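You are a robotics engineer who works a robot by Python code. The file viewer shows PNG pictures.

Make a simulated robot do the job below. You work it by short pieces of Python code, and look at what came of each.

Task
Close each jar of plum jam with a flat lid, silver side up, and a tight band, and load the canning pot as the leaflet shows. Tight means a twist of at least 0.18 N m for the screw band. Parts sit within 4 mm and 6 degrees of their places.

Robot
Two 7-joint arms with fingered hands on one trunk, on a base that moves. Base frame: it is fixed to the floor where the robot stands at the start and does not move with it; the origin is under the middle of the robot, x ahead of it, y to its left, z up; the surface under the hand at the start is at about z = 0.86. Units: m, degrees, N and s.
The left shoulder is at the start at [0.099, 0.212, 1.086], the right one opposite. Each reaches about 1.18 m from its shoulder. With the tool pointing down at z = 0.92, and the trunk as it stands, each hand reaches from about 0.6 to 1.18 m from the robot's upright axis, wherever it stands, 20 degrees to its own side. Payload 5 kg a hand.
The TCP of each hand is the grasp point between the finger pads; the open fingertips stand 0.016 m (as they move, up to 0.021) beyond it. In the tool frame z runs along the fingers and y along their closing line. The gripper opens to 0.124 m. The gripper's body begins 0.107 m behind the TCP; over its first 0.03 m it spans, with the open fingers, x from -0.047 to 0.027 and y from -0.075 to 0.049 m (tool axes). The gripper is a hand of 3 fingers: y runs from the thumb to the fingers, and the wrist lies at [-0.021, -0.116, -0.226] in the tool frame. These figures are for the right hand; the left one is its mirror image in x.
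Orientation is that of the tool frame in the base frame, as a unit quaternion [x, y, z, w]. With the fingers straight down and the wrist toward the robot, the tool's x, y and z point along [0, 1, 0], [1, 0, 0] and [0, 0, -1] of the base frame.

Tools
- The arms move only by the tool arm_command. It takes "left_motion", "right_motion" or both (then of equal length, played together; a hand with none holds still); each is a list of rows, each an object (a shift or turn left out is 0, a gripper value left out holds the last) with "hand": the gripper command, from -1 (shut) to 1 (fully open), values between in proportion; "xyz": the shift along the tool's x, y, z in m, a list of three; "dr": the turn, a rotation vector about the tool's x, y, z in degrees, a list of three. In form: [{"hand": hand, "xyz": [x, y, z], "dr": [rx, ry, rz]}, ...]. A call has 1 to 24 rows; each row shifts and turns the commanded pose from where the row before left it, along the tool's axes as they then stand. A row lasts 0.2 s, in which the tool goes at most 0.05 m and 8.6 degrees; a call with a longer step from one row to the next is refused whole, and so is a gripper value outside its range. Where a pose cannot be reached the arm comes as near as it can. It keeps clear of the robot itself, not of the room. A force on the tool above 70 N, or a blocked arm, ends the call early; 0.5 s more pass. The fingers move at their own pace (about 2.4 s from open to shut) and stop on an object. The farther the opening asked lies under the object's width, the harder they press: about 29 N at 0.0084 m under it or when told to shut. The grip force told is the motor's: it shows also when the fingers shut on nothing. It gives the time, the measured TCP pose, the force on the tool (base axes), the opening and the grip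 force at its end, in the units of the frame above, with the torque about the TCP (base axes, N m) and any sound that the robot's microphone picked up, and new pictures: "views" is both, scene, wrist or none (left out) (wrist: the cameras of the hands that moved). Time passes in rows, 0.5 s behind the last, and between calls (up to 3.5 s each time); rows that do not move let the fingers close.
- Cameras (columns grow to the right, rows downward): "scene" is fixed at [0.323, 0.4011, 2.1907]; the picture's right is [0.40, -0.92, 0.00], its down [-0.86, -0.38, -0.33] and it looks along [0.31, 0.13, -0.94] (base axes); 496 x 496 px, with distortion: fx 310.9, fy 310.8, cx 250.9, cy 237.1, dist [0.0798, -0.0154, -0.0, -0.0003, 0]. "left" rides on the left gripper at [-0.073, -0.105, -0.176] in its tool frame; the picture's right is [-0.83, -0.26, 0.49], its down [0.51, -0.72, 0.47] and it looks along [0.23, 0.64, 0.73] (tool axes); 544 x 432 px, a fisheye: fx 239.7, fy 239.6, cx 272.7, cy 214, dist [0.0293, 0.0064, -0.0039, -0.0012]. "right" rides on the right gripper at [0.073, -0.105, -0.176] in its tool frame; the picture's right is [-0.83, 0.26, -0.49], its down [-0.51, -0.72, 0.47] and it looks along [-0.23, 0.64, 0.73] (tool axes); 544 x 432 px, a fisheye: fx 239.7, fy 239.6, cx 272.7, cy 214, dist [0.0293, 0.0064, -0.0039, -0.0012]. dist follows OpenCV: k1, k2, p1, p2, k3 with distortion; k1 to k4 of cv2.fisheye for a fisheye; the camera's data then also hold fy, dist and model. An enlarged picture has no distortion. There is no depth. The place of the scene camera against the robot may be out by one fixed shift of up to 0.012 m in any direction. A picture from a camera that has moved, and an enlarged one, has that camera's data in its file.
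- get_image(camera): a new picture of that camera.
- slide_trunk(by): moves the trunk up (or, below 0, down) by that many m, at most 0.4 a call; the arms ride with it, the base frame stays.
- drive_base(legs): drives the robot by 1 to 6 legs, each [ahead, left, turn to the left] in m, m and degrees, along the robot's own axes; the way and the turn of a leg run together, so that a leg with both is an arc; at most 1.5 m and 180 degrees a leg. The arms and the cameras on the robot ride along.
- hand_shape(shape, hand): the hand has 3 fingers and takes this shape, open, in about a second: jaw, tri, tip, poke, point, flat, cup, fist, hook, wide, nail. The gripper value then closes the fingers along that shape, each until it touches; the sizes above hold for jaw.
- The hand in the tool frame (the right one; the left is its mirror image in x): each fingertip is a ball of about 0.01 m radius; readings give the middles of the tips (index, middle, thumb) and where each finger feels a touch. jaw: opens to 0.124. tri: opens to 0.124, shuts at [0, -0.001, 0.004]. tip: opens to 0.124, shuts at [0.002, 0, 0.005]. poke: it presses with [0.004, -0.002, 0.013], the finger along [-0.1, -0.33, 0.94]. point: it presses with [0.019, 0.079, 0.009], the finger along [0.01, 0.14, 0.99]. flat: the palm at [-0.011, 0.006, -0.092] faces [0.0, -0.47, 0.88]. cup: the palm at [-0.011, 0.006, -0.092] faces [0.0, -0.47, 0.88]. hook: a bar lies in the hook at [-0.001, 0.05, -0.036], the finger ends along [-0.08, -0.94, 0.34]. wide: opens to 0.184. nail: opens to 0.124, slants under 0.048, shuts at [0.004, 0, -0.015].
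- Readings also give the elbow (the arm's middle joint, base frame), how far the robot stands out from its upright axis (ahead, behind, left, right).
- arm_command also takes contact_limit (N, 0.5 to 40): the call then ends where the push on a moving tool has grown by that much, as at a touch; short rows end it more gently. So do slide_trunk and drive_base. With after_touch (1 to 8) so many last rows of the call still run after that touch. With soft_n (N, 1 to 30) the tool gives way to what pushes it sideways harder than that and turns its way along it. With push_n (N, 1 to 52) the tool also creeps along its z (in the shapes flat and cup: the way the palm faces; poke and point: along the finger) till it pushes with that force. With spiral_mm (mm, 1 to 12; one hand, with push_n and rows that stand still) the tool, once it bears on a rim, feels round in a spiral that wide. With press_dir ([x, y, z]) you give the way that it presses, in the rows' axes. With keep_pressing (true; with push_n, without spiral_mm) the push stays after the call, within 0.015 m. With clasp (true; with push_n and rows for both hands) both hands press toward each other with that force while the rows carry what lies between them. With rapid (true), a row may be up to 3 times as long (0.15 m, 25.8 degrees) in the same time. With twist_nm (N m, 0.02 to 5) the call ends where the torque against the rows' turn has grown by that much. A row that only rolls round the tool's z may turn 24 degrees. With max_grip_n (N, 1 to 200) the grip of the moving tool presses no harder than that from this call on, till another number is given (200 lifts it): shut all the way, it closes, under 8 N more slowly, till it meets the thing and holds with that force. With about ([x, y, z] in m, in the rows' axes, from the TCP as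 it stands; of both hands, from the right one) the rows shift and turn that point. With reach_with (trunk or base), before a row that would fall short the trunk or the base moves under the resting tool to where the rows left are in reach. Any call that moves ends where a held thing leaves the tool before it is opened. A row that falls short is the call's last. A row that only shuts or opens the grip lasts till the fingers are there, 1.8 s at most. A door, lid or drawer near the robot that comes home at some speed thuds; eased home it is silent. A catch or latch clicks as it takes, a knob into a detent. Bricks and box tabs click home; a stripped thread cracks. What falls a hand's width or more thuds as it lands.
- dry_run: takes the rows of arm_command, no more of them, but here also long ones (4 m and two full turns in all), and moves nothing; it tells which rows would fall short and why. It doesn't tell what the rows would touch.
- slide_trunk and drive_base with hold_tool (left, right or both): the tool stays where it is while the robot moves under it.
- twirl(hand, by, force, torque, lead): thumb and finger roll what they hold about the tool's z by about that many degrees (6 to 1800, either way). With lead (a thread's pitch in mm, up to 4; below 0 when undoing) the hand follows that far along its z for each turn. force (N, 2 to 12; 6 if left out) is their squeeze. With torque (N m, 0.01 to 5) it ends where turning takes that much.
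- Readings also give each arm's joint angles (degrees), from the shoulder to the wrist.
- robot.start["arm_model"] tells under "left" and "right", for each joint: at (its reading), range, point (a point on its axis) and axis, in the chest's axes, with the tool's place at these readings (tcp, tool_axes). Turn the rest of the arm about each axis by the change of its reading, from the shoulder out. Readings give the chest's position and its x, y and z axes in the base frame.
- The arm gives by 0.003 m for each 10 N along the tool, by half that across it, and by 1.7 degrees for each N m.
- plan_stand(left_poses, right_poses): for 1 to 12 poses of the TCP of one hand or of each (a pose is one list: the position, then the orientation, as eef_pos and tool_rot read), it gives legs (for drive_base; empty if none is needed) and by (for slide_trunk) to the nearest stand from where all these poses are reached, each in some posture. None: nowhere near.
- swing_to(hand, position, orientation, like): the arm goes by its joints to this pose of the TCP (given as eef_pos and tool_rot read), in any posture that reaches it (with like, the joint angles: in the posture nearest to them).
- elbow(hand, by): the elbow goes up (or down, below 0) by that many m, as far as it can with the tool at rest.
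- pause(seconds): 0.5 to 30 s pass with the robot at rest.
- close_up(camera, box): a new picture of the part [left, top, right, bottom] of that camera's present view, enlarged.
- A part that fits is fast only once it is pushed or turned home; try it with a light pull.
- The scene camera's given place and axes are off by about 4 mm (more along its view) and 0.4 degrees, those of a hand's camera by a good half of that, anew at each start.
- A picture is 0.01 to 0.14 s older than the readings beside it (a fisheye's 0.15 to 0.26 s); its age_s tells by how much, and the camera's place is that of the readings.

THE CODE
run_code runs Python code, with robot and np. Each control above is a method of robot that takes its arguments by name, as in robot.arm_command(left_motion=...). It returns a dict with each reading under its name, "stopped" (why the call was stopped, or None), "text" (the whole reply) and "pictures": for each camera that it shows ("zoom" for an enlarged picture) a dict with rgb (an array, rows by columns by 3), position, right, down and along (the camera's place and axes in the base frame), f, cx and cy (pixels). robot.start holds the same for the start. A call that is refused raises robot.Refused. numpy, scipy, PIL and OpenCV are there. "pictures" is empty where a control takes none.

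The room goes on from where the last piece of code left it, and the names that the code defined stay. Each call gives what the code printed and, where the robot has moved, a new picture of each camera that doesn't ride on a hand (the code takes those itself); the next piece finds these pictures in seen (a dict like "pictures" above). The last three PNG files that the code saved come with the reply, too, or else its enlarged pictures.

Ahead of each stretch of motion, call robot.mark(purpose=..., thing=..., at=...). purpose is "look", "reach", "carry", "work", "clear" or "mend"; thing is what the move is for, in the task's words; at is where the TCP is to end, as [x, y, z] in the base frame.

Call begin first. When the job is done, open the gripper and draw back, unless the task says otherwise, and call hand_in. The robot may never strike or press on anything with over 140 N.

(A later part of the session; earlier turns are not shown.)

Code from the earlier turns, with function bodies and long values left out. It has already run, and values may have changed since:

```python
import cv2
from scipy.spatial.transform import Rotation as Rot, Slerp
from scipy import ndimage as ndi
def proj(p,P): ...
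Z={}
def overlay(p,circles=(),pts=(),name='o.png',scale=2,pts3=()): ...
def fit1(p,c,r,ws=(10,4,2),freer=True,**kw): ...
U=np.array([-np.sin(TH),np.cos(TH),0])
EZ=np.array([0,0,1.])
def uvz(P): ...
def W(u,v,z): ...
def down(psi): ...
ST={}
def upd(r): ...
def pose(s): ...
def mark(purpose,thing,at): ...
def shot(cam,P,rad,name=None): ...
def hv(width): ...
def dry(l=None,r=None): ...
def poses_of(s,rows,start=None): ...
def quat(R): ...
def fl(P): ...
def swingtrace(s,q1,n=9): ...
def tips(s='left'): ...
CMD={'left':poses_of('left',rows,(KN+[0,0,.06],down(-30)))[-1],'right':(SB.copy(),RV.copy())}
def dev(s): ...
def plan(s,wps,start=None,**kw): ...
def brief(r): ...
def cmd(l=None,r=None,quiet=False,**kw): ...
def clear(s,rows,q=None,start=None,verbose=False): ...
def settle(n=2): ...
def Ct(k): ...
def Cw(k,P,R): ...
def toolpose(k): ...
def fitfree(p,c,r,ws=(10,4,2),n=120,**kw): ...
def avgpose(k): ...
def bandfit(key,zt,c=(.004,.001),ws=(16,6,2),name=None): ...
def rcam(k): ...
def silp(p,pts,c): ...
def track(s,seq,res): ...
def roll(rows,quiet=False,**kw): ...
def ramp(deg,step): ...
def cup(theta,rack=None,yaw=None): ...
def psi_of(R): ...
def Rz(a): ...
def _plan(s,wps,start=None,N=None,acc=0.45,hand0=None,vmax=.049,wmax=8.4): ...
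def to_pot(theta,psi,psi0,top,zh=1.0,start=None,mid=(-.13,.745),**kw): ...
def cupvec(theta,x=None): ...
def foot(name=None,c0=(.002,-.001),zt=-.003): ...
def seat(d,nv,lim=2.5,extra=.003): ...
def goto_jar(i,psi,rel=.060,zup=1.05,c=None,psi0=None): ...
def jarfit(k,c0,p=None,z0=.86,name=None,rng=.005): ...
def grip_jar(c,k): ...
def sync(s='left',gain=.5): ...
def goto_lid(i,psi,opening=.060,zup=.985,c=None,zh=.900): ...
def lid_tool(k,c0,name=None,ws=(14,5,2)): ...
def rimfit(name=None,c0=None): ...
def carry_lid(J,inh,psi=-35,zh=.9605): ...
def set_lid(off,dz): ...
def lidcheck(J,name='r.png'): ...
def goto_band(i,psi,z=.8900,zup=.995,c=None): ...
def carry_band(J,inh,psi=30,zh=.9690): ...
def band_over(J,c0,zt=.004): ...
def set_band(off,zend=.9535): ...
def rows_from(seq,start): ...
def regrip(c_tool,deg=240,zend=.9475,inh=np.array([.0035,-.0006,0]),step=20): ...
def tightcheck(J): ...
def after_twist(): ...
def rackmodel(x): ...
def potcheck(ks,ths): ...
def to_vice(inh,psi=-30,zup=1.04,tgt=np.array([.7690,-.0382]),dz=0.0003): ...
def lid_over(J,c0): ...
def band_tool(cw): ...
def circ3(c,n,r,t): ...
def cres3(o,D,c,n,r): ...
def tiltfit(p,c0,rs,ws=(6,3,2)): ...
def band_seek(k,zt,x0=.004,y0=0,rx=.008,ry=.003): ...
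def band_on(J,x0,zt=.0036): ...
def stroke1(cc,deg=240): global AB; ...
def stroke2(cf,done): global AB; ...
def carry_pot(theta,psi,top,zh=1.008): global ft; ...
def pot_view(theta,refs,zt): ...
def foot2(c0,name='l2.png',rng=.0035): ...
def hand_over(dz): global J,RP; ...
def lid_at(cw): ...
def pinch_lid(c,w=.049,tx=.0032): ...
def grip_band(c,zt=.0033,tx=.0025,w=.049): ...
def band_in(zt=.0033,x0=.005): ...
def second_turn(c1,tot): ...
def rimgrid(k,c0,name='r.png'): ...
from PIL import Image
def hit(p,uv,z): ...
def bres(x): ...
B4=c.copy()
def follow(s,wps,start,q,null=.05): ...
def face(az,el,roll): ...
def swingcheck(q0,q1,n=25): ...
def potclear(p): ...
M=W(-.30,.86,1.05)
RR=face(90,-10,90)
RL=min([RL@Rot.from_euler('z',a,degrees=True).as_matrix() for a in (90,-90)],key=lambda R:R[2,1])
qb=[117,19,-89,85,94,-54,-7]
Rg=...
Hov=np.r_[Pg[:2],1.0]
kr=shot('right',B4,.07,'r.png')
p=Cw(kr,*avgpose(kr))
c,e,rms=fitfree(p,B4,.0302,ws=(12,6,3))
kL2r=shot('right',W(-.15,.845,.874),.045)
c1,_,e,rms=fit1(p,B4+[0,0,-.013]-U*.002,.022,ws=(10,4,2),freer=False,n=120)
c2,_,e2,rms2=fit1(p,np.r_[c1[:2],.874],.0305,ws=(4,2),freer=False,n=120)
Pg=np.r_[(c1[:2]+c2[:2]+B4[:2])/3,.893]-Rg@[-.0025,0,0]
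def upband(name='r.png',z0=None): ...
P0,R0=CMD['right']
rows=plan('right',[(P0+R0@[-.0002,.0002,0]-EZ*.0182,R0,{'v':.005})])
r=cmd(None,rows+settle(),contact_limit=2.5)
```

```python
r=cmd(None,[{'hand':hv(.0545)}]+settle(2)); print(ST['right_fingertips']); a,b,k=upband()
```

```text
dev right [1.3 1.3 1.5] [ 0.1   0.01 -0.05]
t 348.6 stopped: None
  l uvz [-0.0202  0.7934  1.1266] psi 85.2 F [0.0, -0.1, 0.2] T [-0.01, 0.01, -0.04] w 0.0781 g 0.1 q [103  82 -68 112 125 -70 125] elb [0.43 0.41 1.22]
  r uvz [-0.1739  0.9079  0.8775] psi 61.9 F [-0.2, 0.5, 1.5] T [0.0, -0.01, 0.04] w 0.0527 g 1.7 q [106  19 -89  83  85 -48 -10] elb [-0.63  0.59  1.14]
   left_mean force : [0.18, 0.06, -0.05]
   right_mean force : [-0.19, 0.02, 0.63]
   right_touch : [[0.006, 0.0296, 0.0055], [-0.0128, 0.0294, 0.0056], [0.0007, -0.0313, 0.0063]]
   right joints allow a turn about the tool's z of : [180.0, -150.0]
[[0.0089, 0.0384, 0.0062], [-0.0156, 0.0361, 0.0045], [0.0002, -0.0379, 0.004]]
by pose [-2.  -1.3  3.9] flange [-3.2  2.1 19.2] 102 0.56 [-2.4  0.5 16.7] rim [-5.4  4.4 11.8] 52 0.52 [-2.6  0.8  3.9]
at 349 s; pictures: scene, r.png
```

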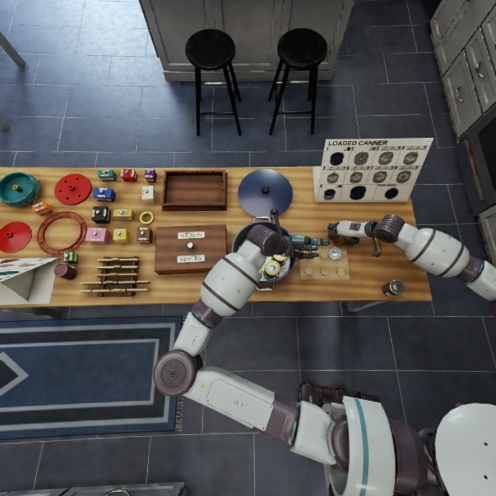

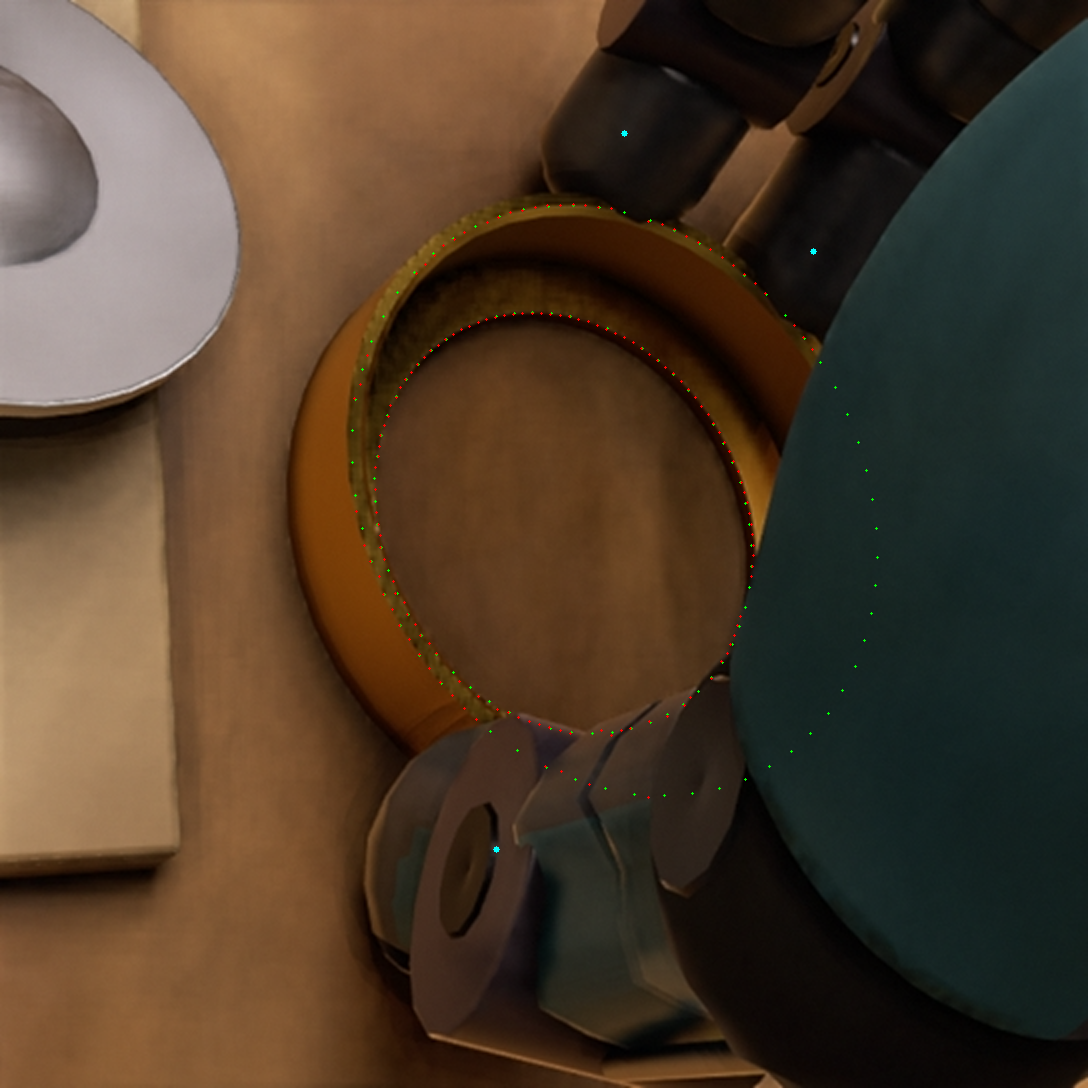

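```python
keys=[x for x in Z if x.startswith('r_')][-3:]; print(keys)
def warp_plane(k,z,xs,ys):
    p=Ct(k); X,Y=np.meshgrid(xs,ys); q=proj(p,np.c_[X.ravel(),Y.ravel(),np.full(X.size,z)]); g=p['rgb'].astype(np.float32).mean(2)
    return ndi.map_coordinates(g,[q[:,1],q[:,0]],order=1).reshape(X.shape).astype(np.float32)
xs=np.arange(.018,.045,.0001); ys=np.arange(-.04,.03,.0001)
A_=warp_plane(keys[1],.0105,xs,ys); B_=warp_plane(keys[2],.0105,xs,ys)
Wm=np.eye(2,3,dtype=np.float32); cc_,Wm=cv2.findTransformECC(A_,B_,Wm,cv2.MOTION_TRANSLATION,(3,200,1e-6)); print(cc_,Wm[:,2]*.1,'mm; a rise h moves it by h*',(.073-.03)/.186,-.1/.186)
for kk in keys[1:]:
    p=Ct(kk); print(kk,tiltfit(p,[-.0025,0,.016],(.022,),ws=(24,8,3,2)))
print(toolpose(keys[1])[0],toolpose(keys[2])[0])
Image.fromarray(np.hstack([A_,B_]).clip(0,255).astype(np.uint8)).save('o.png')
```

```text
['r_223', 'r_224', 'r_225']
0.9749962881128391 [ 0.0481 -0.1704] mm; a rise h moves it by h* 0.23118279569892472 -0.5376344086021506
centre [-2.1 -1.2 15.7] tilt [-0.1 -0.7] rms 0.102 112
r_224 [-0.0021 -0.0012  0.0157 -0.0013 -0.0116]
centre [-3.2  2.2 19.2] tilt [-0.7 -0.2] rms 0.124 101
r_225 [-0.0032  0.0022  0.0192 -0.0128 -0.0035]
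[0.899  0.2137 0.877 ] [0.899  0.2153 0.8783]
at 349 s; pictures: o.png
```

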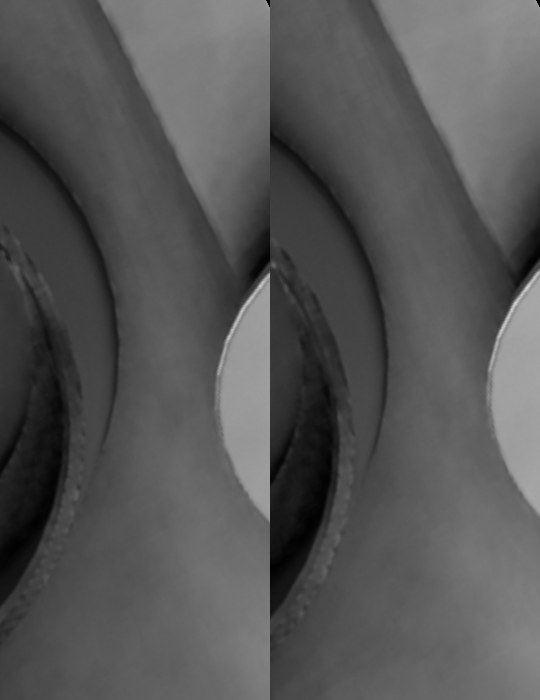

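```python
r=cmd(None,[{'hand':hv(.0530)}]+settle(1)); print(ST['right_fingertips']); a,b,k=upband(z0=[-.0025,0,.003])
```

```text
dev right [1.2 1.2 1.6] [ 0.1   0.01 -0.05]
t 349.6 stopped: None
  l uvz [-0.0202  0.7934  1.1266] psi 85.2 F [-0.1, 0.2, 0.0] T [0.01, 0.02, -0.01] w 0.0781 g 0.1 q [103  82 -68 112 125 -70 125] elb [0.43 0.41 1.22]
  r uvz [-0.174   0.9078  0.8776] psi 61.9 F [0.0, 1.2, 2.2] T [-0.02, 0.03, 0.0] w 0.0539 g 0.0 q [106  19 -89  83  85 -48 -10] elb [-0.63  0.59  1.14]
   left_mean force : [0.16, 0.25, 0.07]
   right_mean force : [-0.04, 0.56, 2.06]
   right_touch : [[0.0058, 0.0299, 0.0052], [-0.0125, 0.0289, 0.0054], [0.0039, -0.0359, 0.0086]]
   right joints allow a turn about the tool's z of : [180.0, -150.0]
[[0.0089, 0.0384, 0.0062], [-0.0154, 0.037, 0.0051], [0.0006, -0.0399, 0.0042]]
by pose [-2.5  0.   3. ] flange [-3.1  1.7 19.2] 105 0.54 [-2.  -0.5 15.8] rim [-5.4  4.2 12.3] 67 0.61 [-2.4 -0.3  3. ]
at 350 s; pictures: scene, r.png
```

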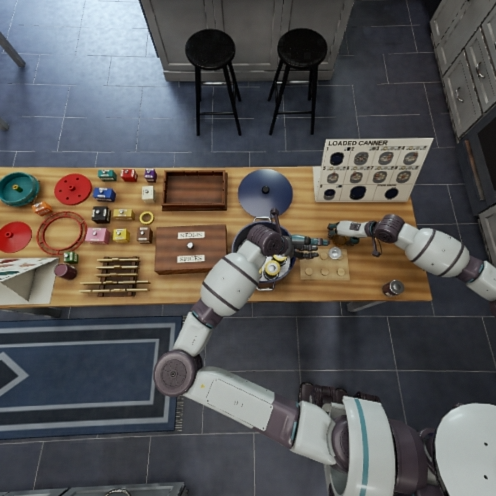

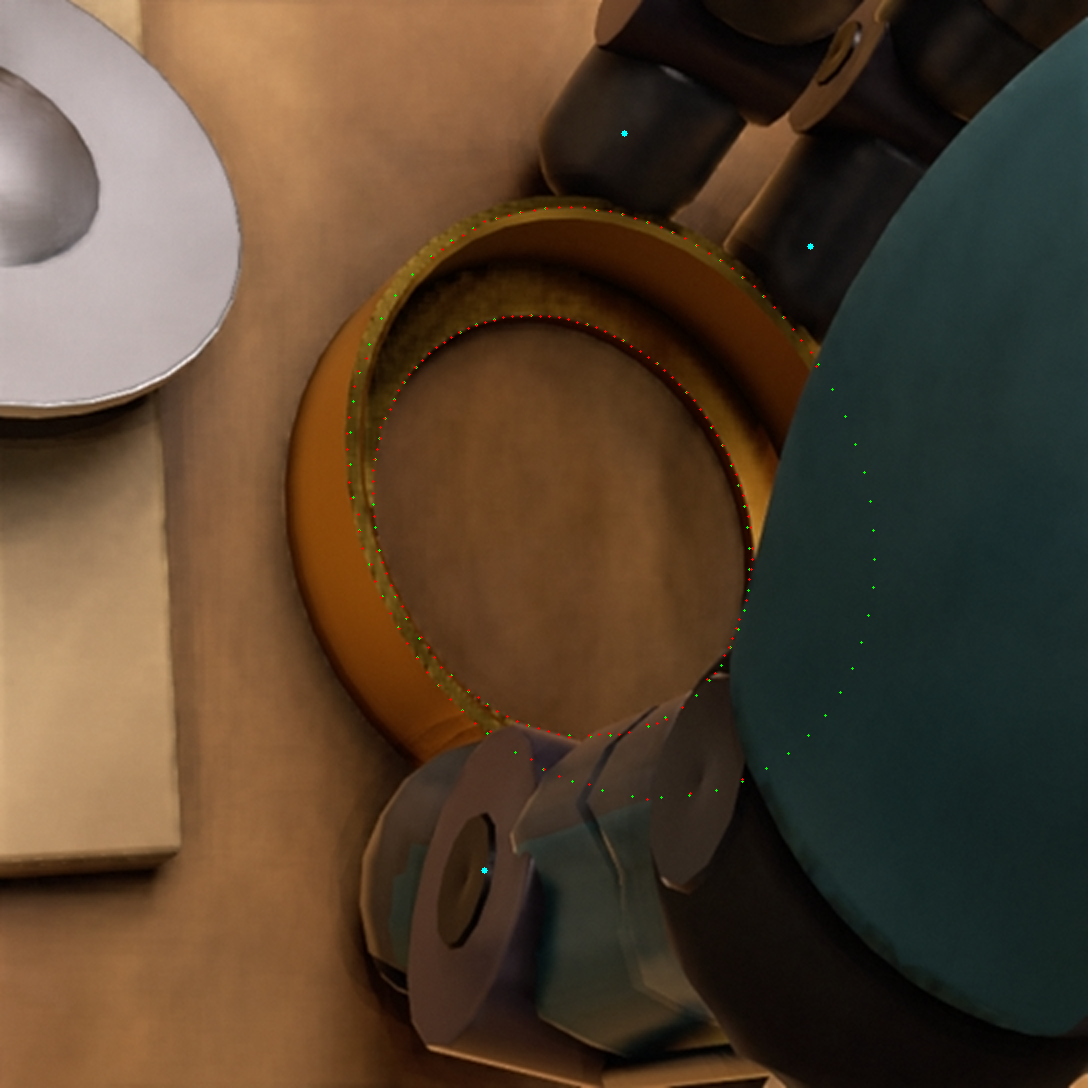

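```python
P0,R0=CMD['right']; r=cmd(None,[{'xyz':fl(R0.T@(EZ*.0005))}]+settle(3)); print(ST['right_fingertips']); a,b,k=upband(z0=[-.0025,0,.003])
```

```text
dev right [1.1 1.2 1. ] [ 0.05 -0.14 -0.17]
t 350.9 stopped: None
  l uvz [-0.0202  0.7934  1.1266] psi 85.1 F [-0.4, 0.2, -0.2] T [-0.01, 0.01, 0.02] w 0.0781 g 0.1 q [103  82 -68 112 125 -70 125] elb [0.43 0.41 1.22]
  r uvz [-0.1741  0.9078  0.8775] psi 61.8 F [0.4, 1.4, 2.8] T [-0.06, 0.03, -0.06] w 0.055 g 0.0 q [106  19 -89  83  85 -48 -10] elb [-0.63  0.59  1.14]
   left_mean force : [-0.12, -0.19, 0.03]
   right_mean force : [-0.03, 0.38, 2.25]
   right_touch : [[0.0061, 0.0292, 0.0049], [-0.0126, 0.0277, 0.005], [0.0029, -0.0356, 0.0096]]
   right joints allow a turn about the tool's z of : [180.0, -150.0]
[[0.0075, 0.0378, 0.0044], [-0.0156, 0.0354, 0.0058], [0.0004, -0.0378, 0.0045]]
by pose [-2.5  0.   3. ] flange [-2.9  1.4 18.4] 102 0.57 [-2.  -0.3 15.8] rim [-5.   3.9 11.6] 59 0.54 [-2.3 -0.2  3. ]
at 351 s; pictures: scene, r.png
```

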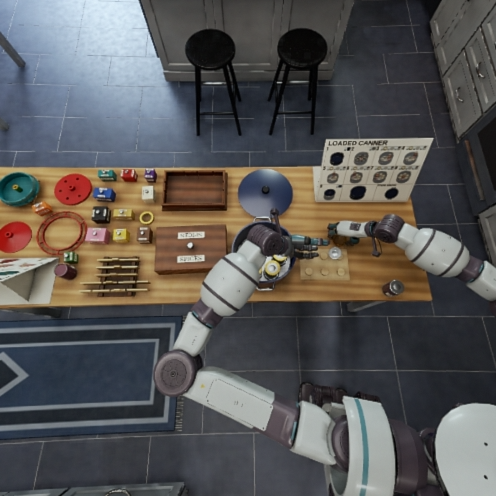

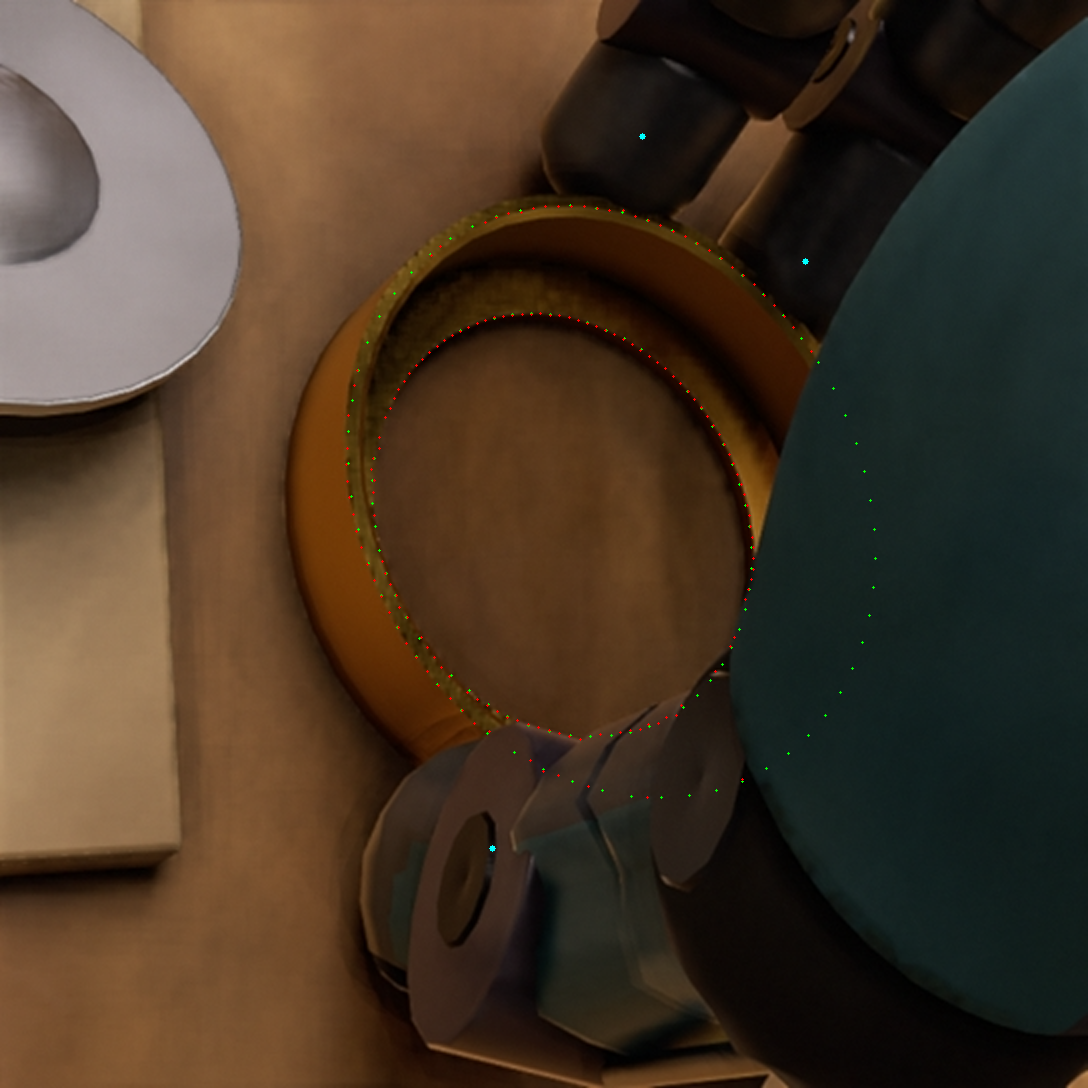

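```python
P0,R0=CMD['right']; r=cmd(None,[{'xyz':fl(R0.T@(EZ*.0008))}]+settle(2)); print(ST['right_fingertips']); a,b,k=upband(z0=[-.0025,0,.003])
A_=warp_plane('r_224',.0105,xs,ys); B_=warp_plane(k,.0105,xs,ys); Wm=np.eye(2,3,dtype=np.float32); cc_,Wm=cv2.findTransformECC(A_,B_,Wm,cv2.MOTION_TRANSLATION,(3,200,1e-6)); print(cc_,Wm[:,2]*.1)
```

```text
dev right [0.4 1.2 1. ] [ 0.05 -0.14 -0.17]
t 351.9 stopped: None
  l uvz [-0.0203  0.7937  1.1266] psi 85.1 F [0.0, 0.5, 0.6] T [0.0, -0.01, 0.0] w 0.0781 g 0.1 q [103  82 -68 112 125 -70 125] elb [0.43 0.41 1.22]
  r uvz [-0.1748  0.9078  0.8783] psi 61.8 F [0.0, -0.3, 0.0] T [0.0, 0.02, 0.02] w 0.0546 g 5.9 q [106  19 -89  84  85 -48 -10] elb [-0.63  0.59  1.14]
   left_mean force : [0.27, -0.19, 0.09]
   right_mean force : [-0.09, 0.25, 0.07]
   right_touch : [[0.0057, 0.0299, 0.0044], [-0.0129, 0.0285, 0.0041], [0.0019, -0.0288, 0.004]]
   right joints allow a turn about the tool's z of : [180.0, -150.0]
[[0.0078, 0.0362, 0.0054], [-0.0165, 0.0362, 0.0033], [0.0001, -0.0378, 0.0034]]
by pose [-2.5  0.   3. ] flange [-3.6  2.4 20.3] 104 0.58 [-2.5  0.  15.8] rim [-5.1  2.8  9.4] 61 0.61 [-3.5 -1.3  3. ]
0.9690122165170436 [0.1326 0.1605]
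at 352 s; pictures: scene, r.png
```

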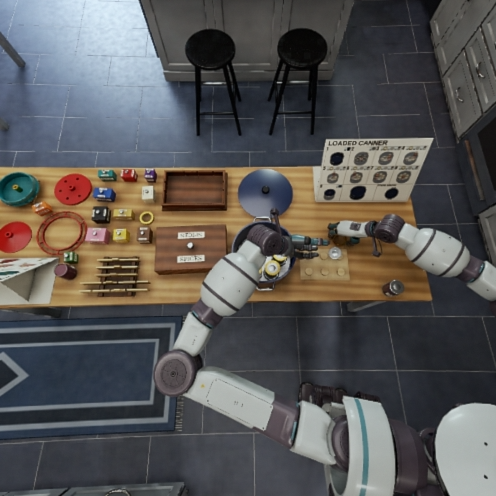

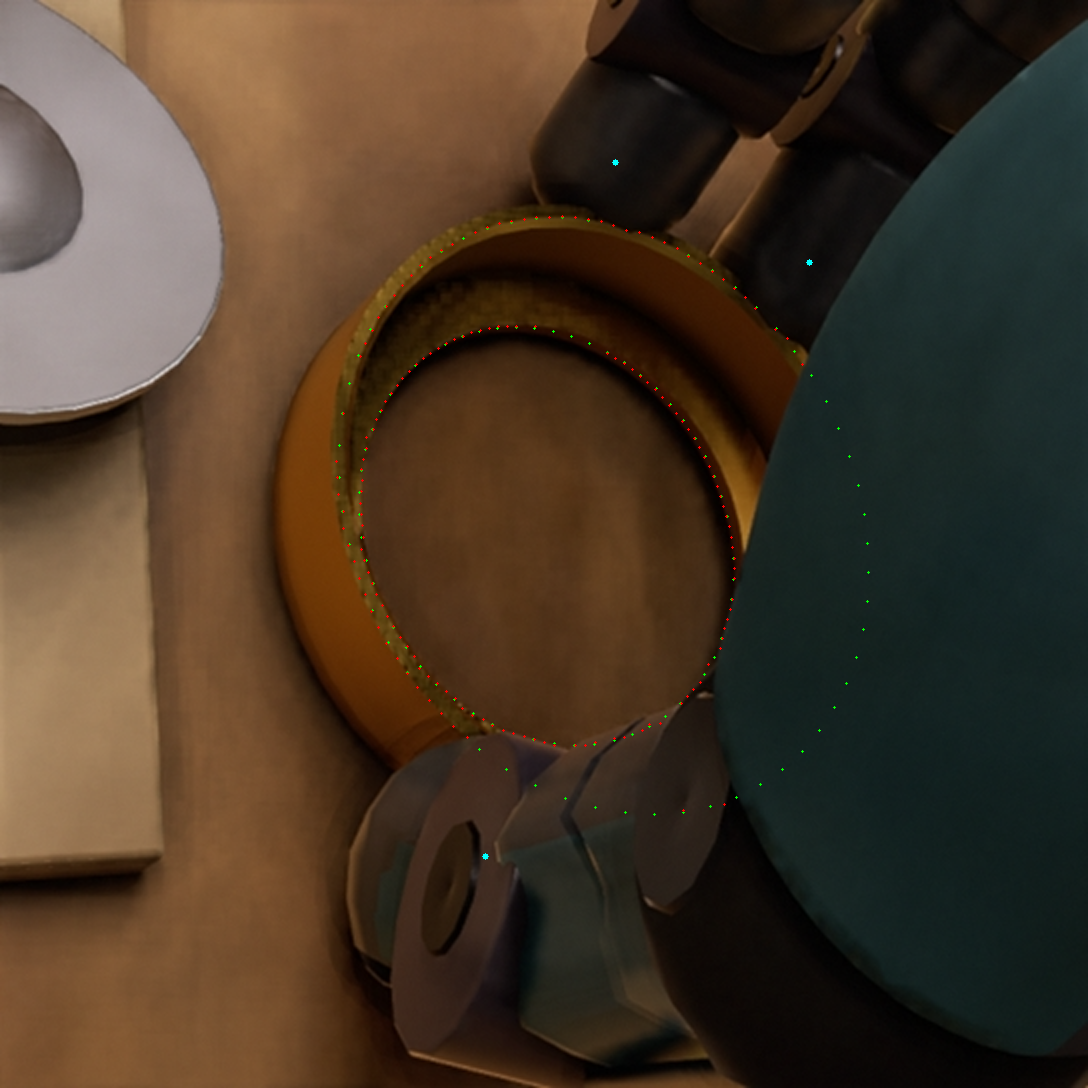

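```python
k0=k; sync('right',.4); P0,R0=CMD['right']; mark('mend','screw band, to be turned over',P0+EZ*.02)
r=cmd(None,plan('right',[(P0+EZ*.02,R0,{'v':.008})])+settle(2)); a,b,k=upband(z0=[-.0025,0,.003])
for kk in (k0,k): tiltfit(Ct(kk),[-.0025,0,.016],(.022,),ws=(24,8,3,2)); print(fit1(Ct(kk),[-.0025,0,.0158],.022,ws=(12,4,2),freer=False,n=120)[0]*1000)
```

```text
dev right [0.2 0.2 1. ] [ 0.03 -0.08 -0.1 ]
t 353.4 stopped: None
  l uvz [-0.0203  0.7936  1.1265] psi 85.1 F [-0.5, 0.5, 0.1] T [-0.01, 0.01, -0.01] w 0.0781 g 0.0 q [103  82 -68 112 125 -70 125] elb [0.43 0.41 1.22]
  r uvz [-0.1749  0.9073  0.8987] psi 61.8 F [-0.8, -0.6, -0.8] T [-0.01, 0.0, -0.02] w 0.0536 g 4.3 q [107  20 -88  84  86 -50  -9] elb [-0.63  0.59  1.15]
   left_mean force : [0.17, -0.18, 0.11]
   right_mean force : [-0.18, -0.25, -0.05]
   right_touch : [[0.0053, 0.0306, 0.0044], [-0.0132, 0.0289, 0.0048], [0.0015, -0.0285, 0.0033]]
   right joints allow a turn about the tool's z of : [180.0, -150.0]
by pose [-2.5  0.   3. ] flange [-2.8  1.9 20.4] 93 0.59 [-0.9 -1.3 15.8] rim [-3.8  3.9  8.9] 59 0.5 [-1. -2.  3.]
centre [-3.5  2.1 19.8] tilt [ 0.4 -0.6] rms 0.132 103
[-2.478   0.0354 15.8   ]
centre [-2.3  1.2 19. ] tilt [-0.2 -1.3] rms 0.121 95
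[-0.8688 -1.2775 15.8   ]
at 353 s; pictures: scene, r.png
```

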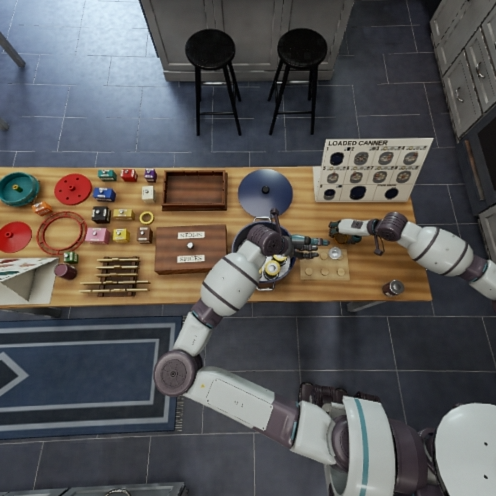

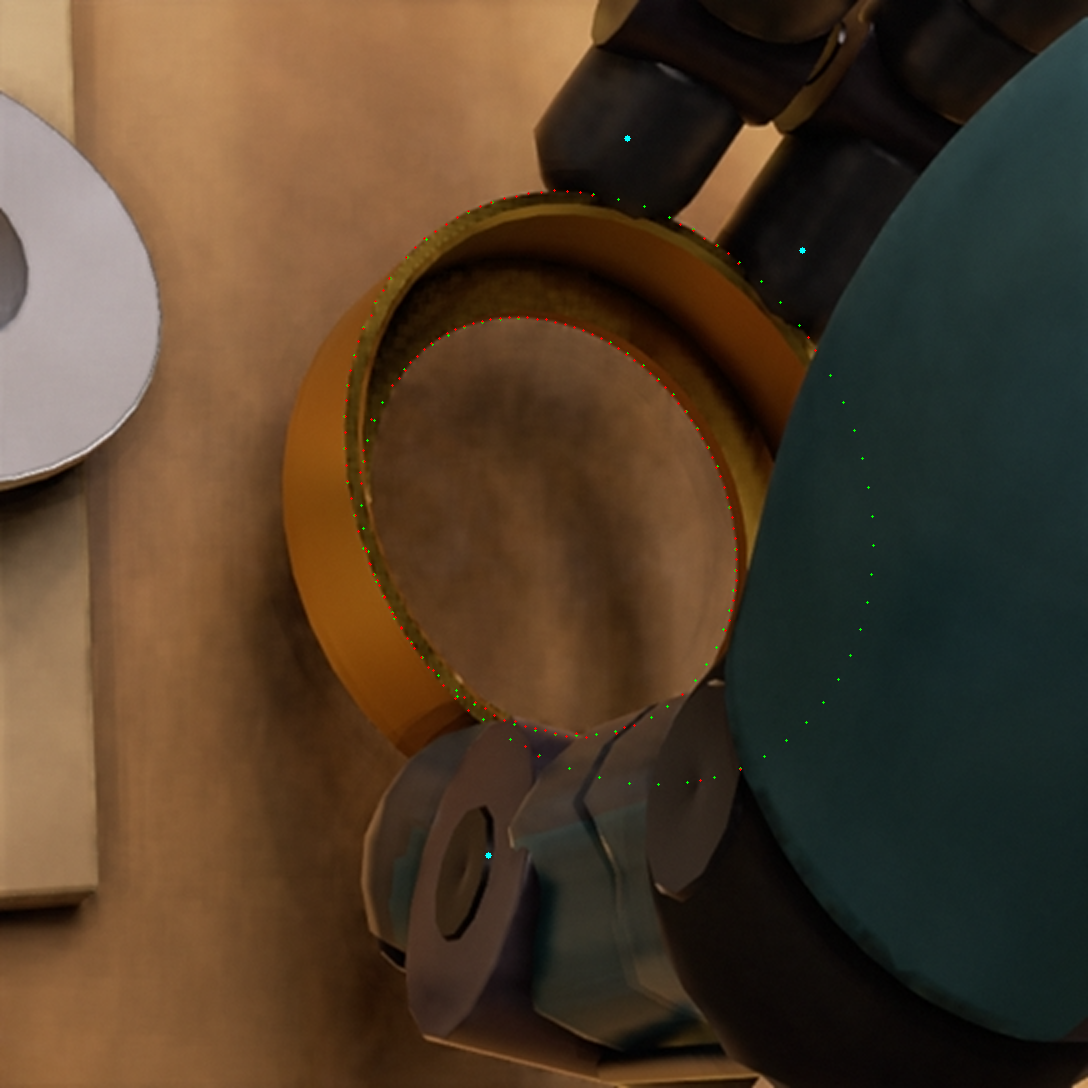

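```python
def cmp_tool(ka,kb,z=.004,name='o.png',half=.048):
    xs_=np.arange(half,-half,-.0001); ys_=np.arange(half,-half,-.0001)
    if ka[0]=='l': xs_=-xs_
    def wp(k):
        p=Ct(k); X,Y=np.meshgrid(xs_,ys_); q=proj(p,np.c_[X.ravel(),Y.ravel(),np.full(X.size,z)]); im=ndi.gaussian_filter(np.log(p['rgb'].astype(float)+10),(1,1,0))
        g=sum(np.hypot(ndi.sobel(im[...,c],0),ndi.sobel(im[...,c],1)) for c in range(3)); return ndi.map_coordinates(g,[q[:,1],q[:,0]],order=1).reshape(X.shape)
    a,b=wp(ka),wp(kb); Image.fromarray((np.dstack([a,b,b*0])*160).clip(0,255).astype(np.uint8)).save(name)
cmp_tool(k0,k); k1=k
```

```text
at 353 s; pictures: o.png
```

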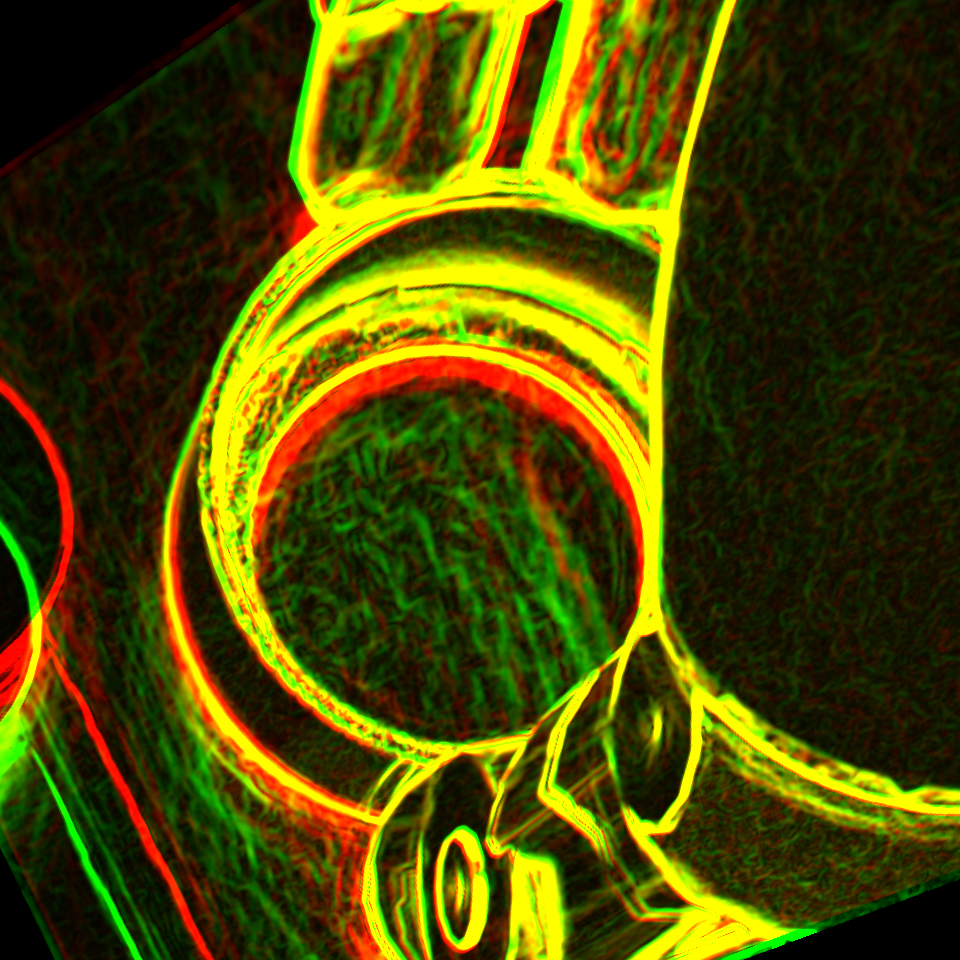

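```python
sync('right',.4); P0,R0=CMD['right']
F=M+RR@[-.0023,0,.017]; Lpre=F-RL@[.0028,0,.030]
rr_=plan('right',[(P0+EZ*.05,R0,{'r':.04}),(M,RR)]); n=len(rr_)
ll=plan('left',[(Lpre-RL[:,2]*.09,RL,{'r':.04}),(Lpre,RL,{'v':.03})]); k_=max(0,n+2-len(ll)); L=[{}]*k_+ll+settle(); Rr=rr_+settle(len(L)-n)
clear('left',L); ql=clear('right',Rr); d=dry(L,Rr)
for (a_,Ra),(b_,Rb) in list(zip(poses_of('left',L,CMD['left']),poses_of('right',Rr,CMD['right'])))[::2]: print(uvz(a_).round(2),uvz(b_).round(2),round(np.linalg.norm(a_-b_),3),'wr z',round((b_+Rb@[-.021,-.116,-.226])[2],3))
Lend=F-RL@[.0028,0,-.001]; d2=dry([{'xyz':fl(CMD['left'][1].T@(Lpre-CMD['left'][0]))},{'xyz':fl(RL.T@(Lend-Lpre))}],rows_from([(M,RR),(M,RR)],CMD['right']))
```

```text
20 rows: pot clearance 0.107, joint margin 28, err 0.000, end q [102  55 -71 106 107 -61 144] elb [0.3  0.58 1.16]
20 rows: pot clearance 0.295, joint margin 38, err 0.000, end q [ 60  34 -39 102 120 -23  27] elb [-0.72  0.36  0.9 ]
20 rows; ['every row is in reach']
[-0.02  0.79  1.13] [-0.18  0.91  0.91] 0.286 wr z 1.138
[-0.02  0.79  1.13] [-0.19  0.9   0.96] 0.263 wr z 1.159
[-0.02  0.79  1.13] [-0.21  0.89  0.98] 0.262 wr z 1.141
[-0.02  0.79  1.13] [-0.23  0.89  0.99] 0.265 wr z 1.112
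[-0.02  0.79  1.13] [-0.25  0.88  1.01] 0.27 wr z 1.078
[-0.03  0.8   1.12] [-0.26  0.87  1.02] 0.261 wr z 1.044
[-0.11  0.84  1.09] [-0.28  0.87  1.03] 0.185 wr z 1.014
[-0.18  0.86  1.07] [-0.3   0.86  1.05] 0.119 wr z 0.993
[-0.24  0.86  1.06] [-0.3   0.86  1.05] 0.062 wr z 0.99
[-0.25  0.86  1.06] [-0.3   0.86  1.05] 0.047 wr z 0.99
2 rows; ['every row is in reach']
at 353 s; pictures: scene
```

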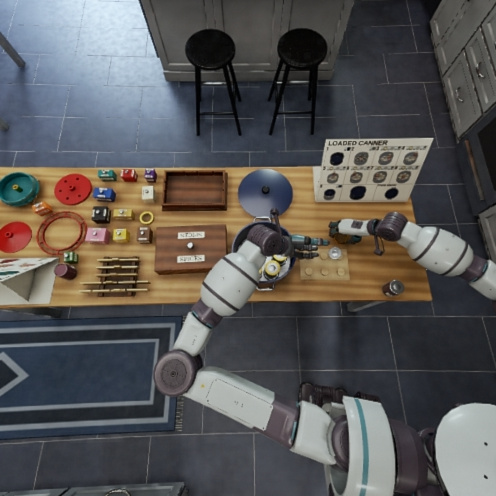

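```python
mark('mend','screw band, turned over to the left hand',M); r=cmd(L,Rr); print(ST['right_fingertips'])
kl=shot('left',pose('left')[0]+pose('left')[1][:,2]*.03,.06); P,R=avgpose(kl)
kr=shot('right',pose('right')[0]+pose('right')[1][:,2]*.015,.06,'r.png'); Pr,Rr_=avgpose(kr); cmp_tool(k1,kr)
c0=R.T@(Pr+Rr_@[-.0023,0,.017]-P); print('by poses',c0*1000,'axis',np.degrees(R.T@Rr_[:,2])[:2])
c1=band_seek(kl,c0[2],x0=c0[0],y0=c0[1],rx=.006,ry=.006); cc,c2=bandfit(kl,c0[2],c=c1,ws=(6,3,2),name='l.png'); cf,e,rms=fitfree(Ct(kl),cc,.022,ws=(3,2)); print(cf*1000,len(e),rms); x=tiltfit(Ct(kl),cc,(.022,.0305))
```

```text
dev left [-1.6  0.4 -0.8] [-0.09  0.1  -0.14]
 dev right [ 0.2  1.  -0.9] [-0.    0.22  0.39]
t 357.8 stopped: None
  l uvz [-0.2549  0.8632  1.0551] psi 89.4 F [-0.1, 0.6, 0.4] T [-0.01, 0.0, -0.01] w 0.0781 g 0.0 q [104  56 -74 106 108 -60 144] elb [0.31 0.58 1.17]
  r uvz [-0.2998  0.861   1.0491] psi 0.4 F [0.2, -0.2, -0.2] T [-0.02, -0.01, 0.0] w 0.0547 g 4.9 q [ 66  38 -48 102 138 -18  13] elb [-0.75  0.37  0.94]
   left_mean force : [0.5, 0.03, -0.04]
   right_mean force : [-0.03, 0.27, 0.19]
   right_touch : [[0.006, 0.03, 0.0057], [-0.013, 0.0278, 0.004], [0.0003, -0.0286, 0.0042]]
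   left joints allow a turn about the tool's z of : [360.0, -80.0]
   right joints allow a turn about the tool's z of : [170.0, -180.0]
[[0.0086, 0.037, 0.0048], [-0.0149, 0.036, 0.0042], [0.0009, -0.0383, 0.0033]]
by poses [ 2.6677 -0.3952 28.9921] axis [ 0.4475 -0.0199]
l_230 band inner [ 2.5 -1.  29. ] 70 0.46 outer [ 2.8 -0.8 29. ] 60 0.49
[ 3.4444  0.3265 32.2358] 111 0.6249236662653432
centre [ 2.8 -0.5 30.4] tilt [-1.7 -0.4] rms 0.315 184
at 358 s; pictures: scene, r.png, o.png, l.png
```

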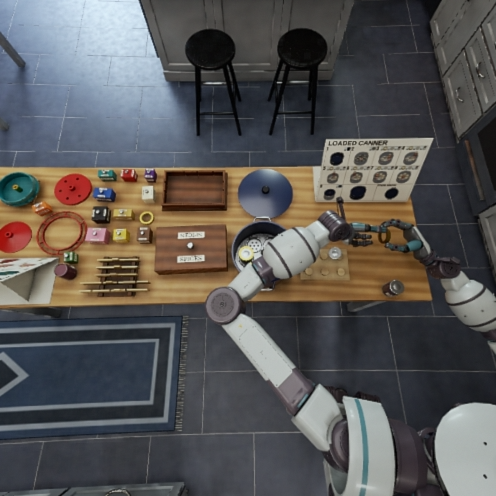

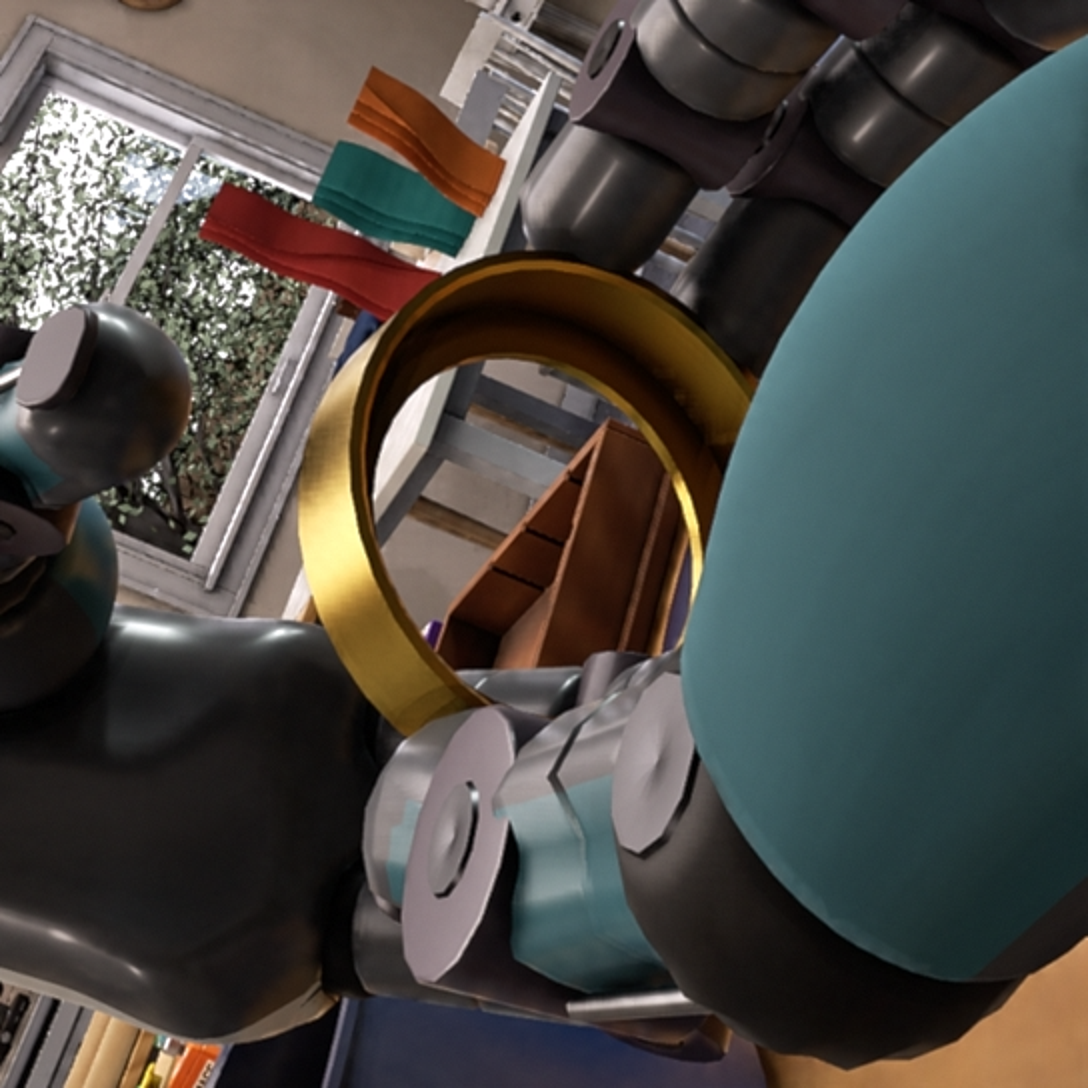

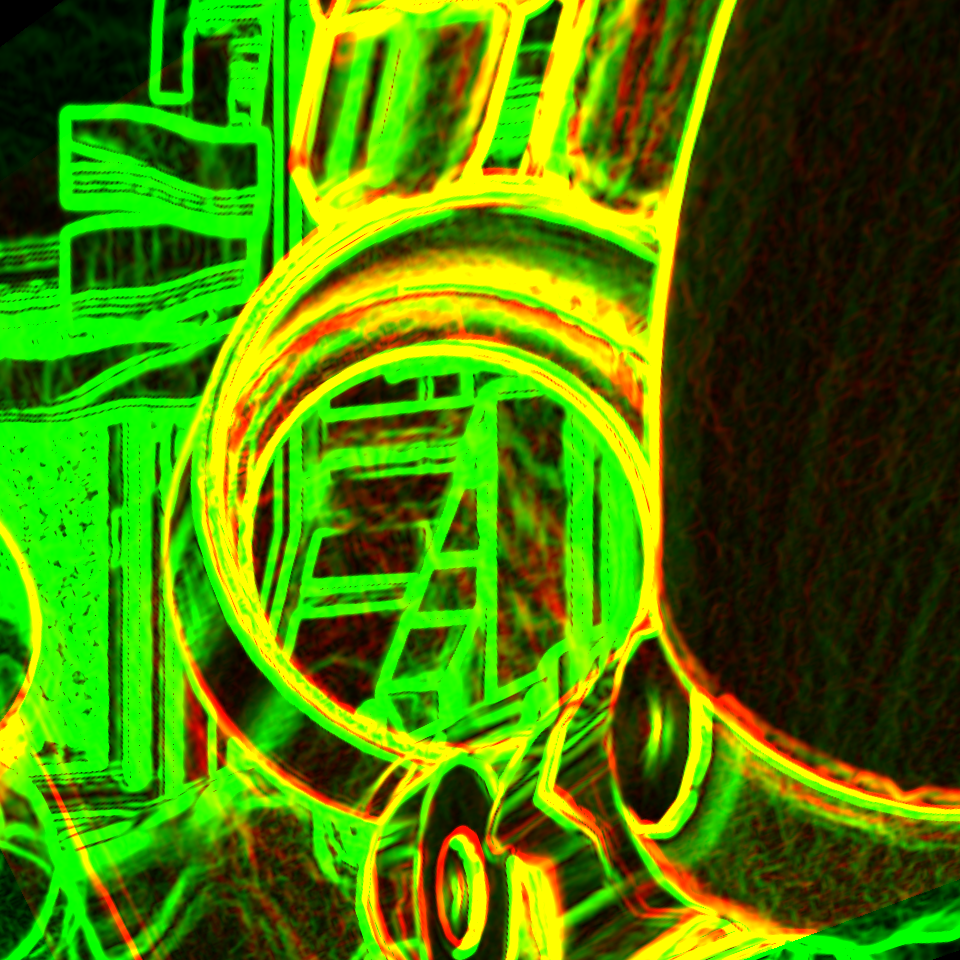

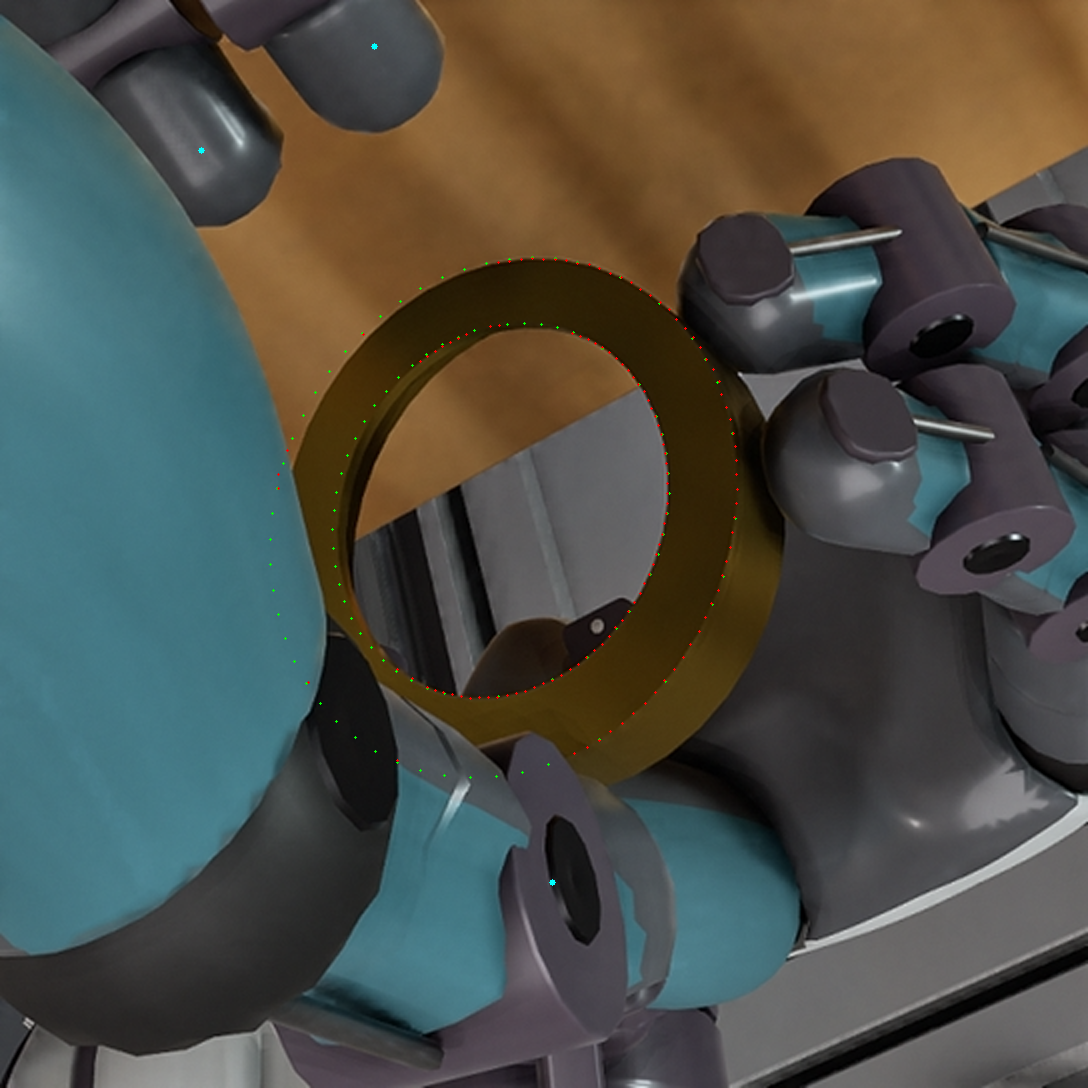

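```python
sync('left',.4); P0,R0=CMD['left']; d=np.array([.0030,-.0003,.0308])-[.0030,-.0002,-.0005]
rows=plan('left',[(P0+R0@d,R0,{'v':.008})]); rows[0]['hand']=hv(.072); dry(rows)
mark('mend','screw band, taken by the left hand',P0+R0@d); r=cmd(rows+settle(),contact_limit=3)
kl=shot('left',pose('left')[0],.06); c1=band_seek(kl,0,x0=.003,y0=0,rx=.005,ry=.005); cc,c2=bandfit(kl,0,c=c1,ws=(6,3,2),name='l.png'); cf,e,rms=fitfree(Ct(kl),cc,.022,ws=(3,2)); cg,e,rms=fitfree(Ct(kl),cc,.0305,ws=(6,3,2)); print(cf*1000,cg*1000); x=tiltfit(Ct(kl),cc,(.022,.0305))
kr=shot('right',pose('right')[0]+pose('right')[1][:,2]*.015,.06,'r.png')
```

```text
4 rows; ['every row is in reach']
 dev left [1.2 1.8 0.5] [-0.09  0.14  0.09]
t 359.8 stopped: None
  l uvz [-0.2836  0.8647  1.0507] psi 89.4 F [-0.1, 0.0, -0.2] T [0.0, 0.01, 0.01] w 0.073 g 0.1 q [104  52 -75 105 105 -59 146] elb [0.28 0.6  1.16]
  r uvz [-0.2996  0.861   1.0492] psi 0.4 F [-0.8, -0.6, -0.6] T [0.03, 0.0, 0.03] w 0.0532 g 1.8 q [ 66  38 -48 102 138 -18  13] elb [-0.75  0.37  0.94]
   left_mean force : [-0.26, -0.22, 0.1]
   right_mean force : [-0.05, -0.17, 0.16]
   right_touch : [[0.0054, 0.0297, 0.0049], [-0.0123, 0.0282, 0.0049], [0.0012, -0.0289, 0.0046]]
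   left joints allow a turn about the tool's z of : [360.0, -80.0]
l_232 band inner [5.3 1.1 0. ] 69 0.46 outer [5.5 1.1 0. ] 56 0.58
[5.4899 1.4978 0.7423] [5.9277 2.626  2.5668]
centre [5.6 1.8 1.5] tilt [-1.3 -0.1] rms 0.13 139
at 360 s; pictures: scene, l.png, r.png
```

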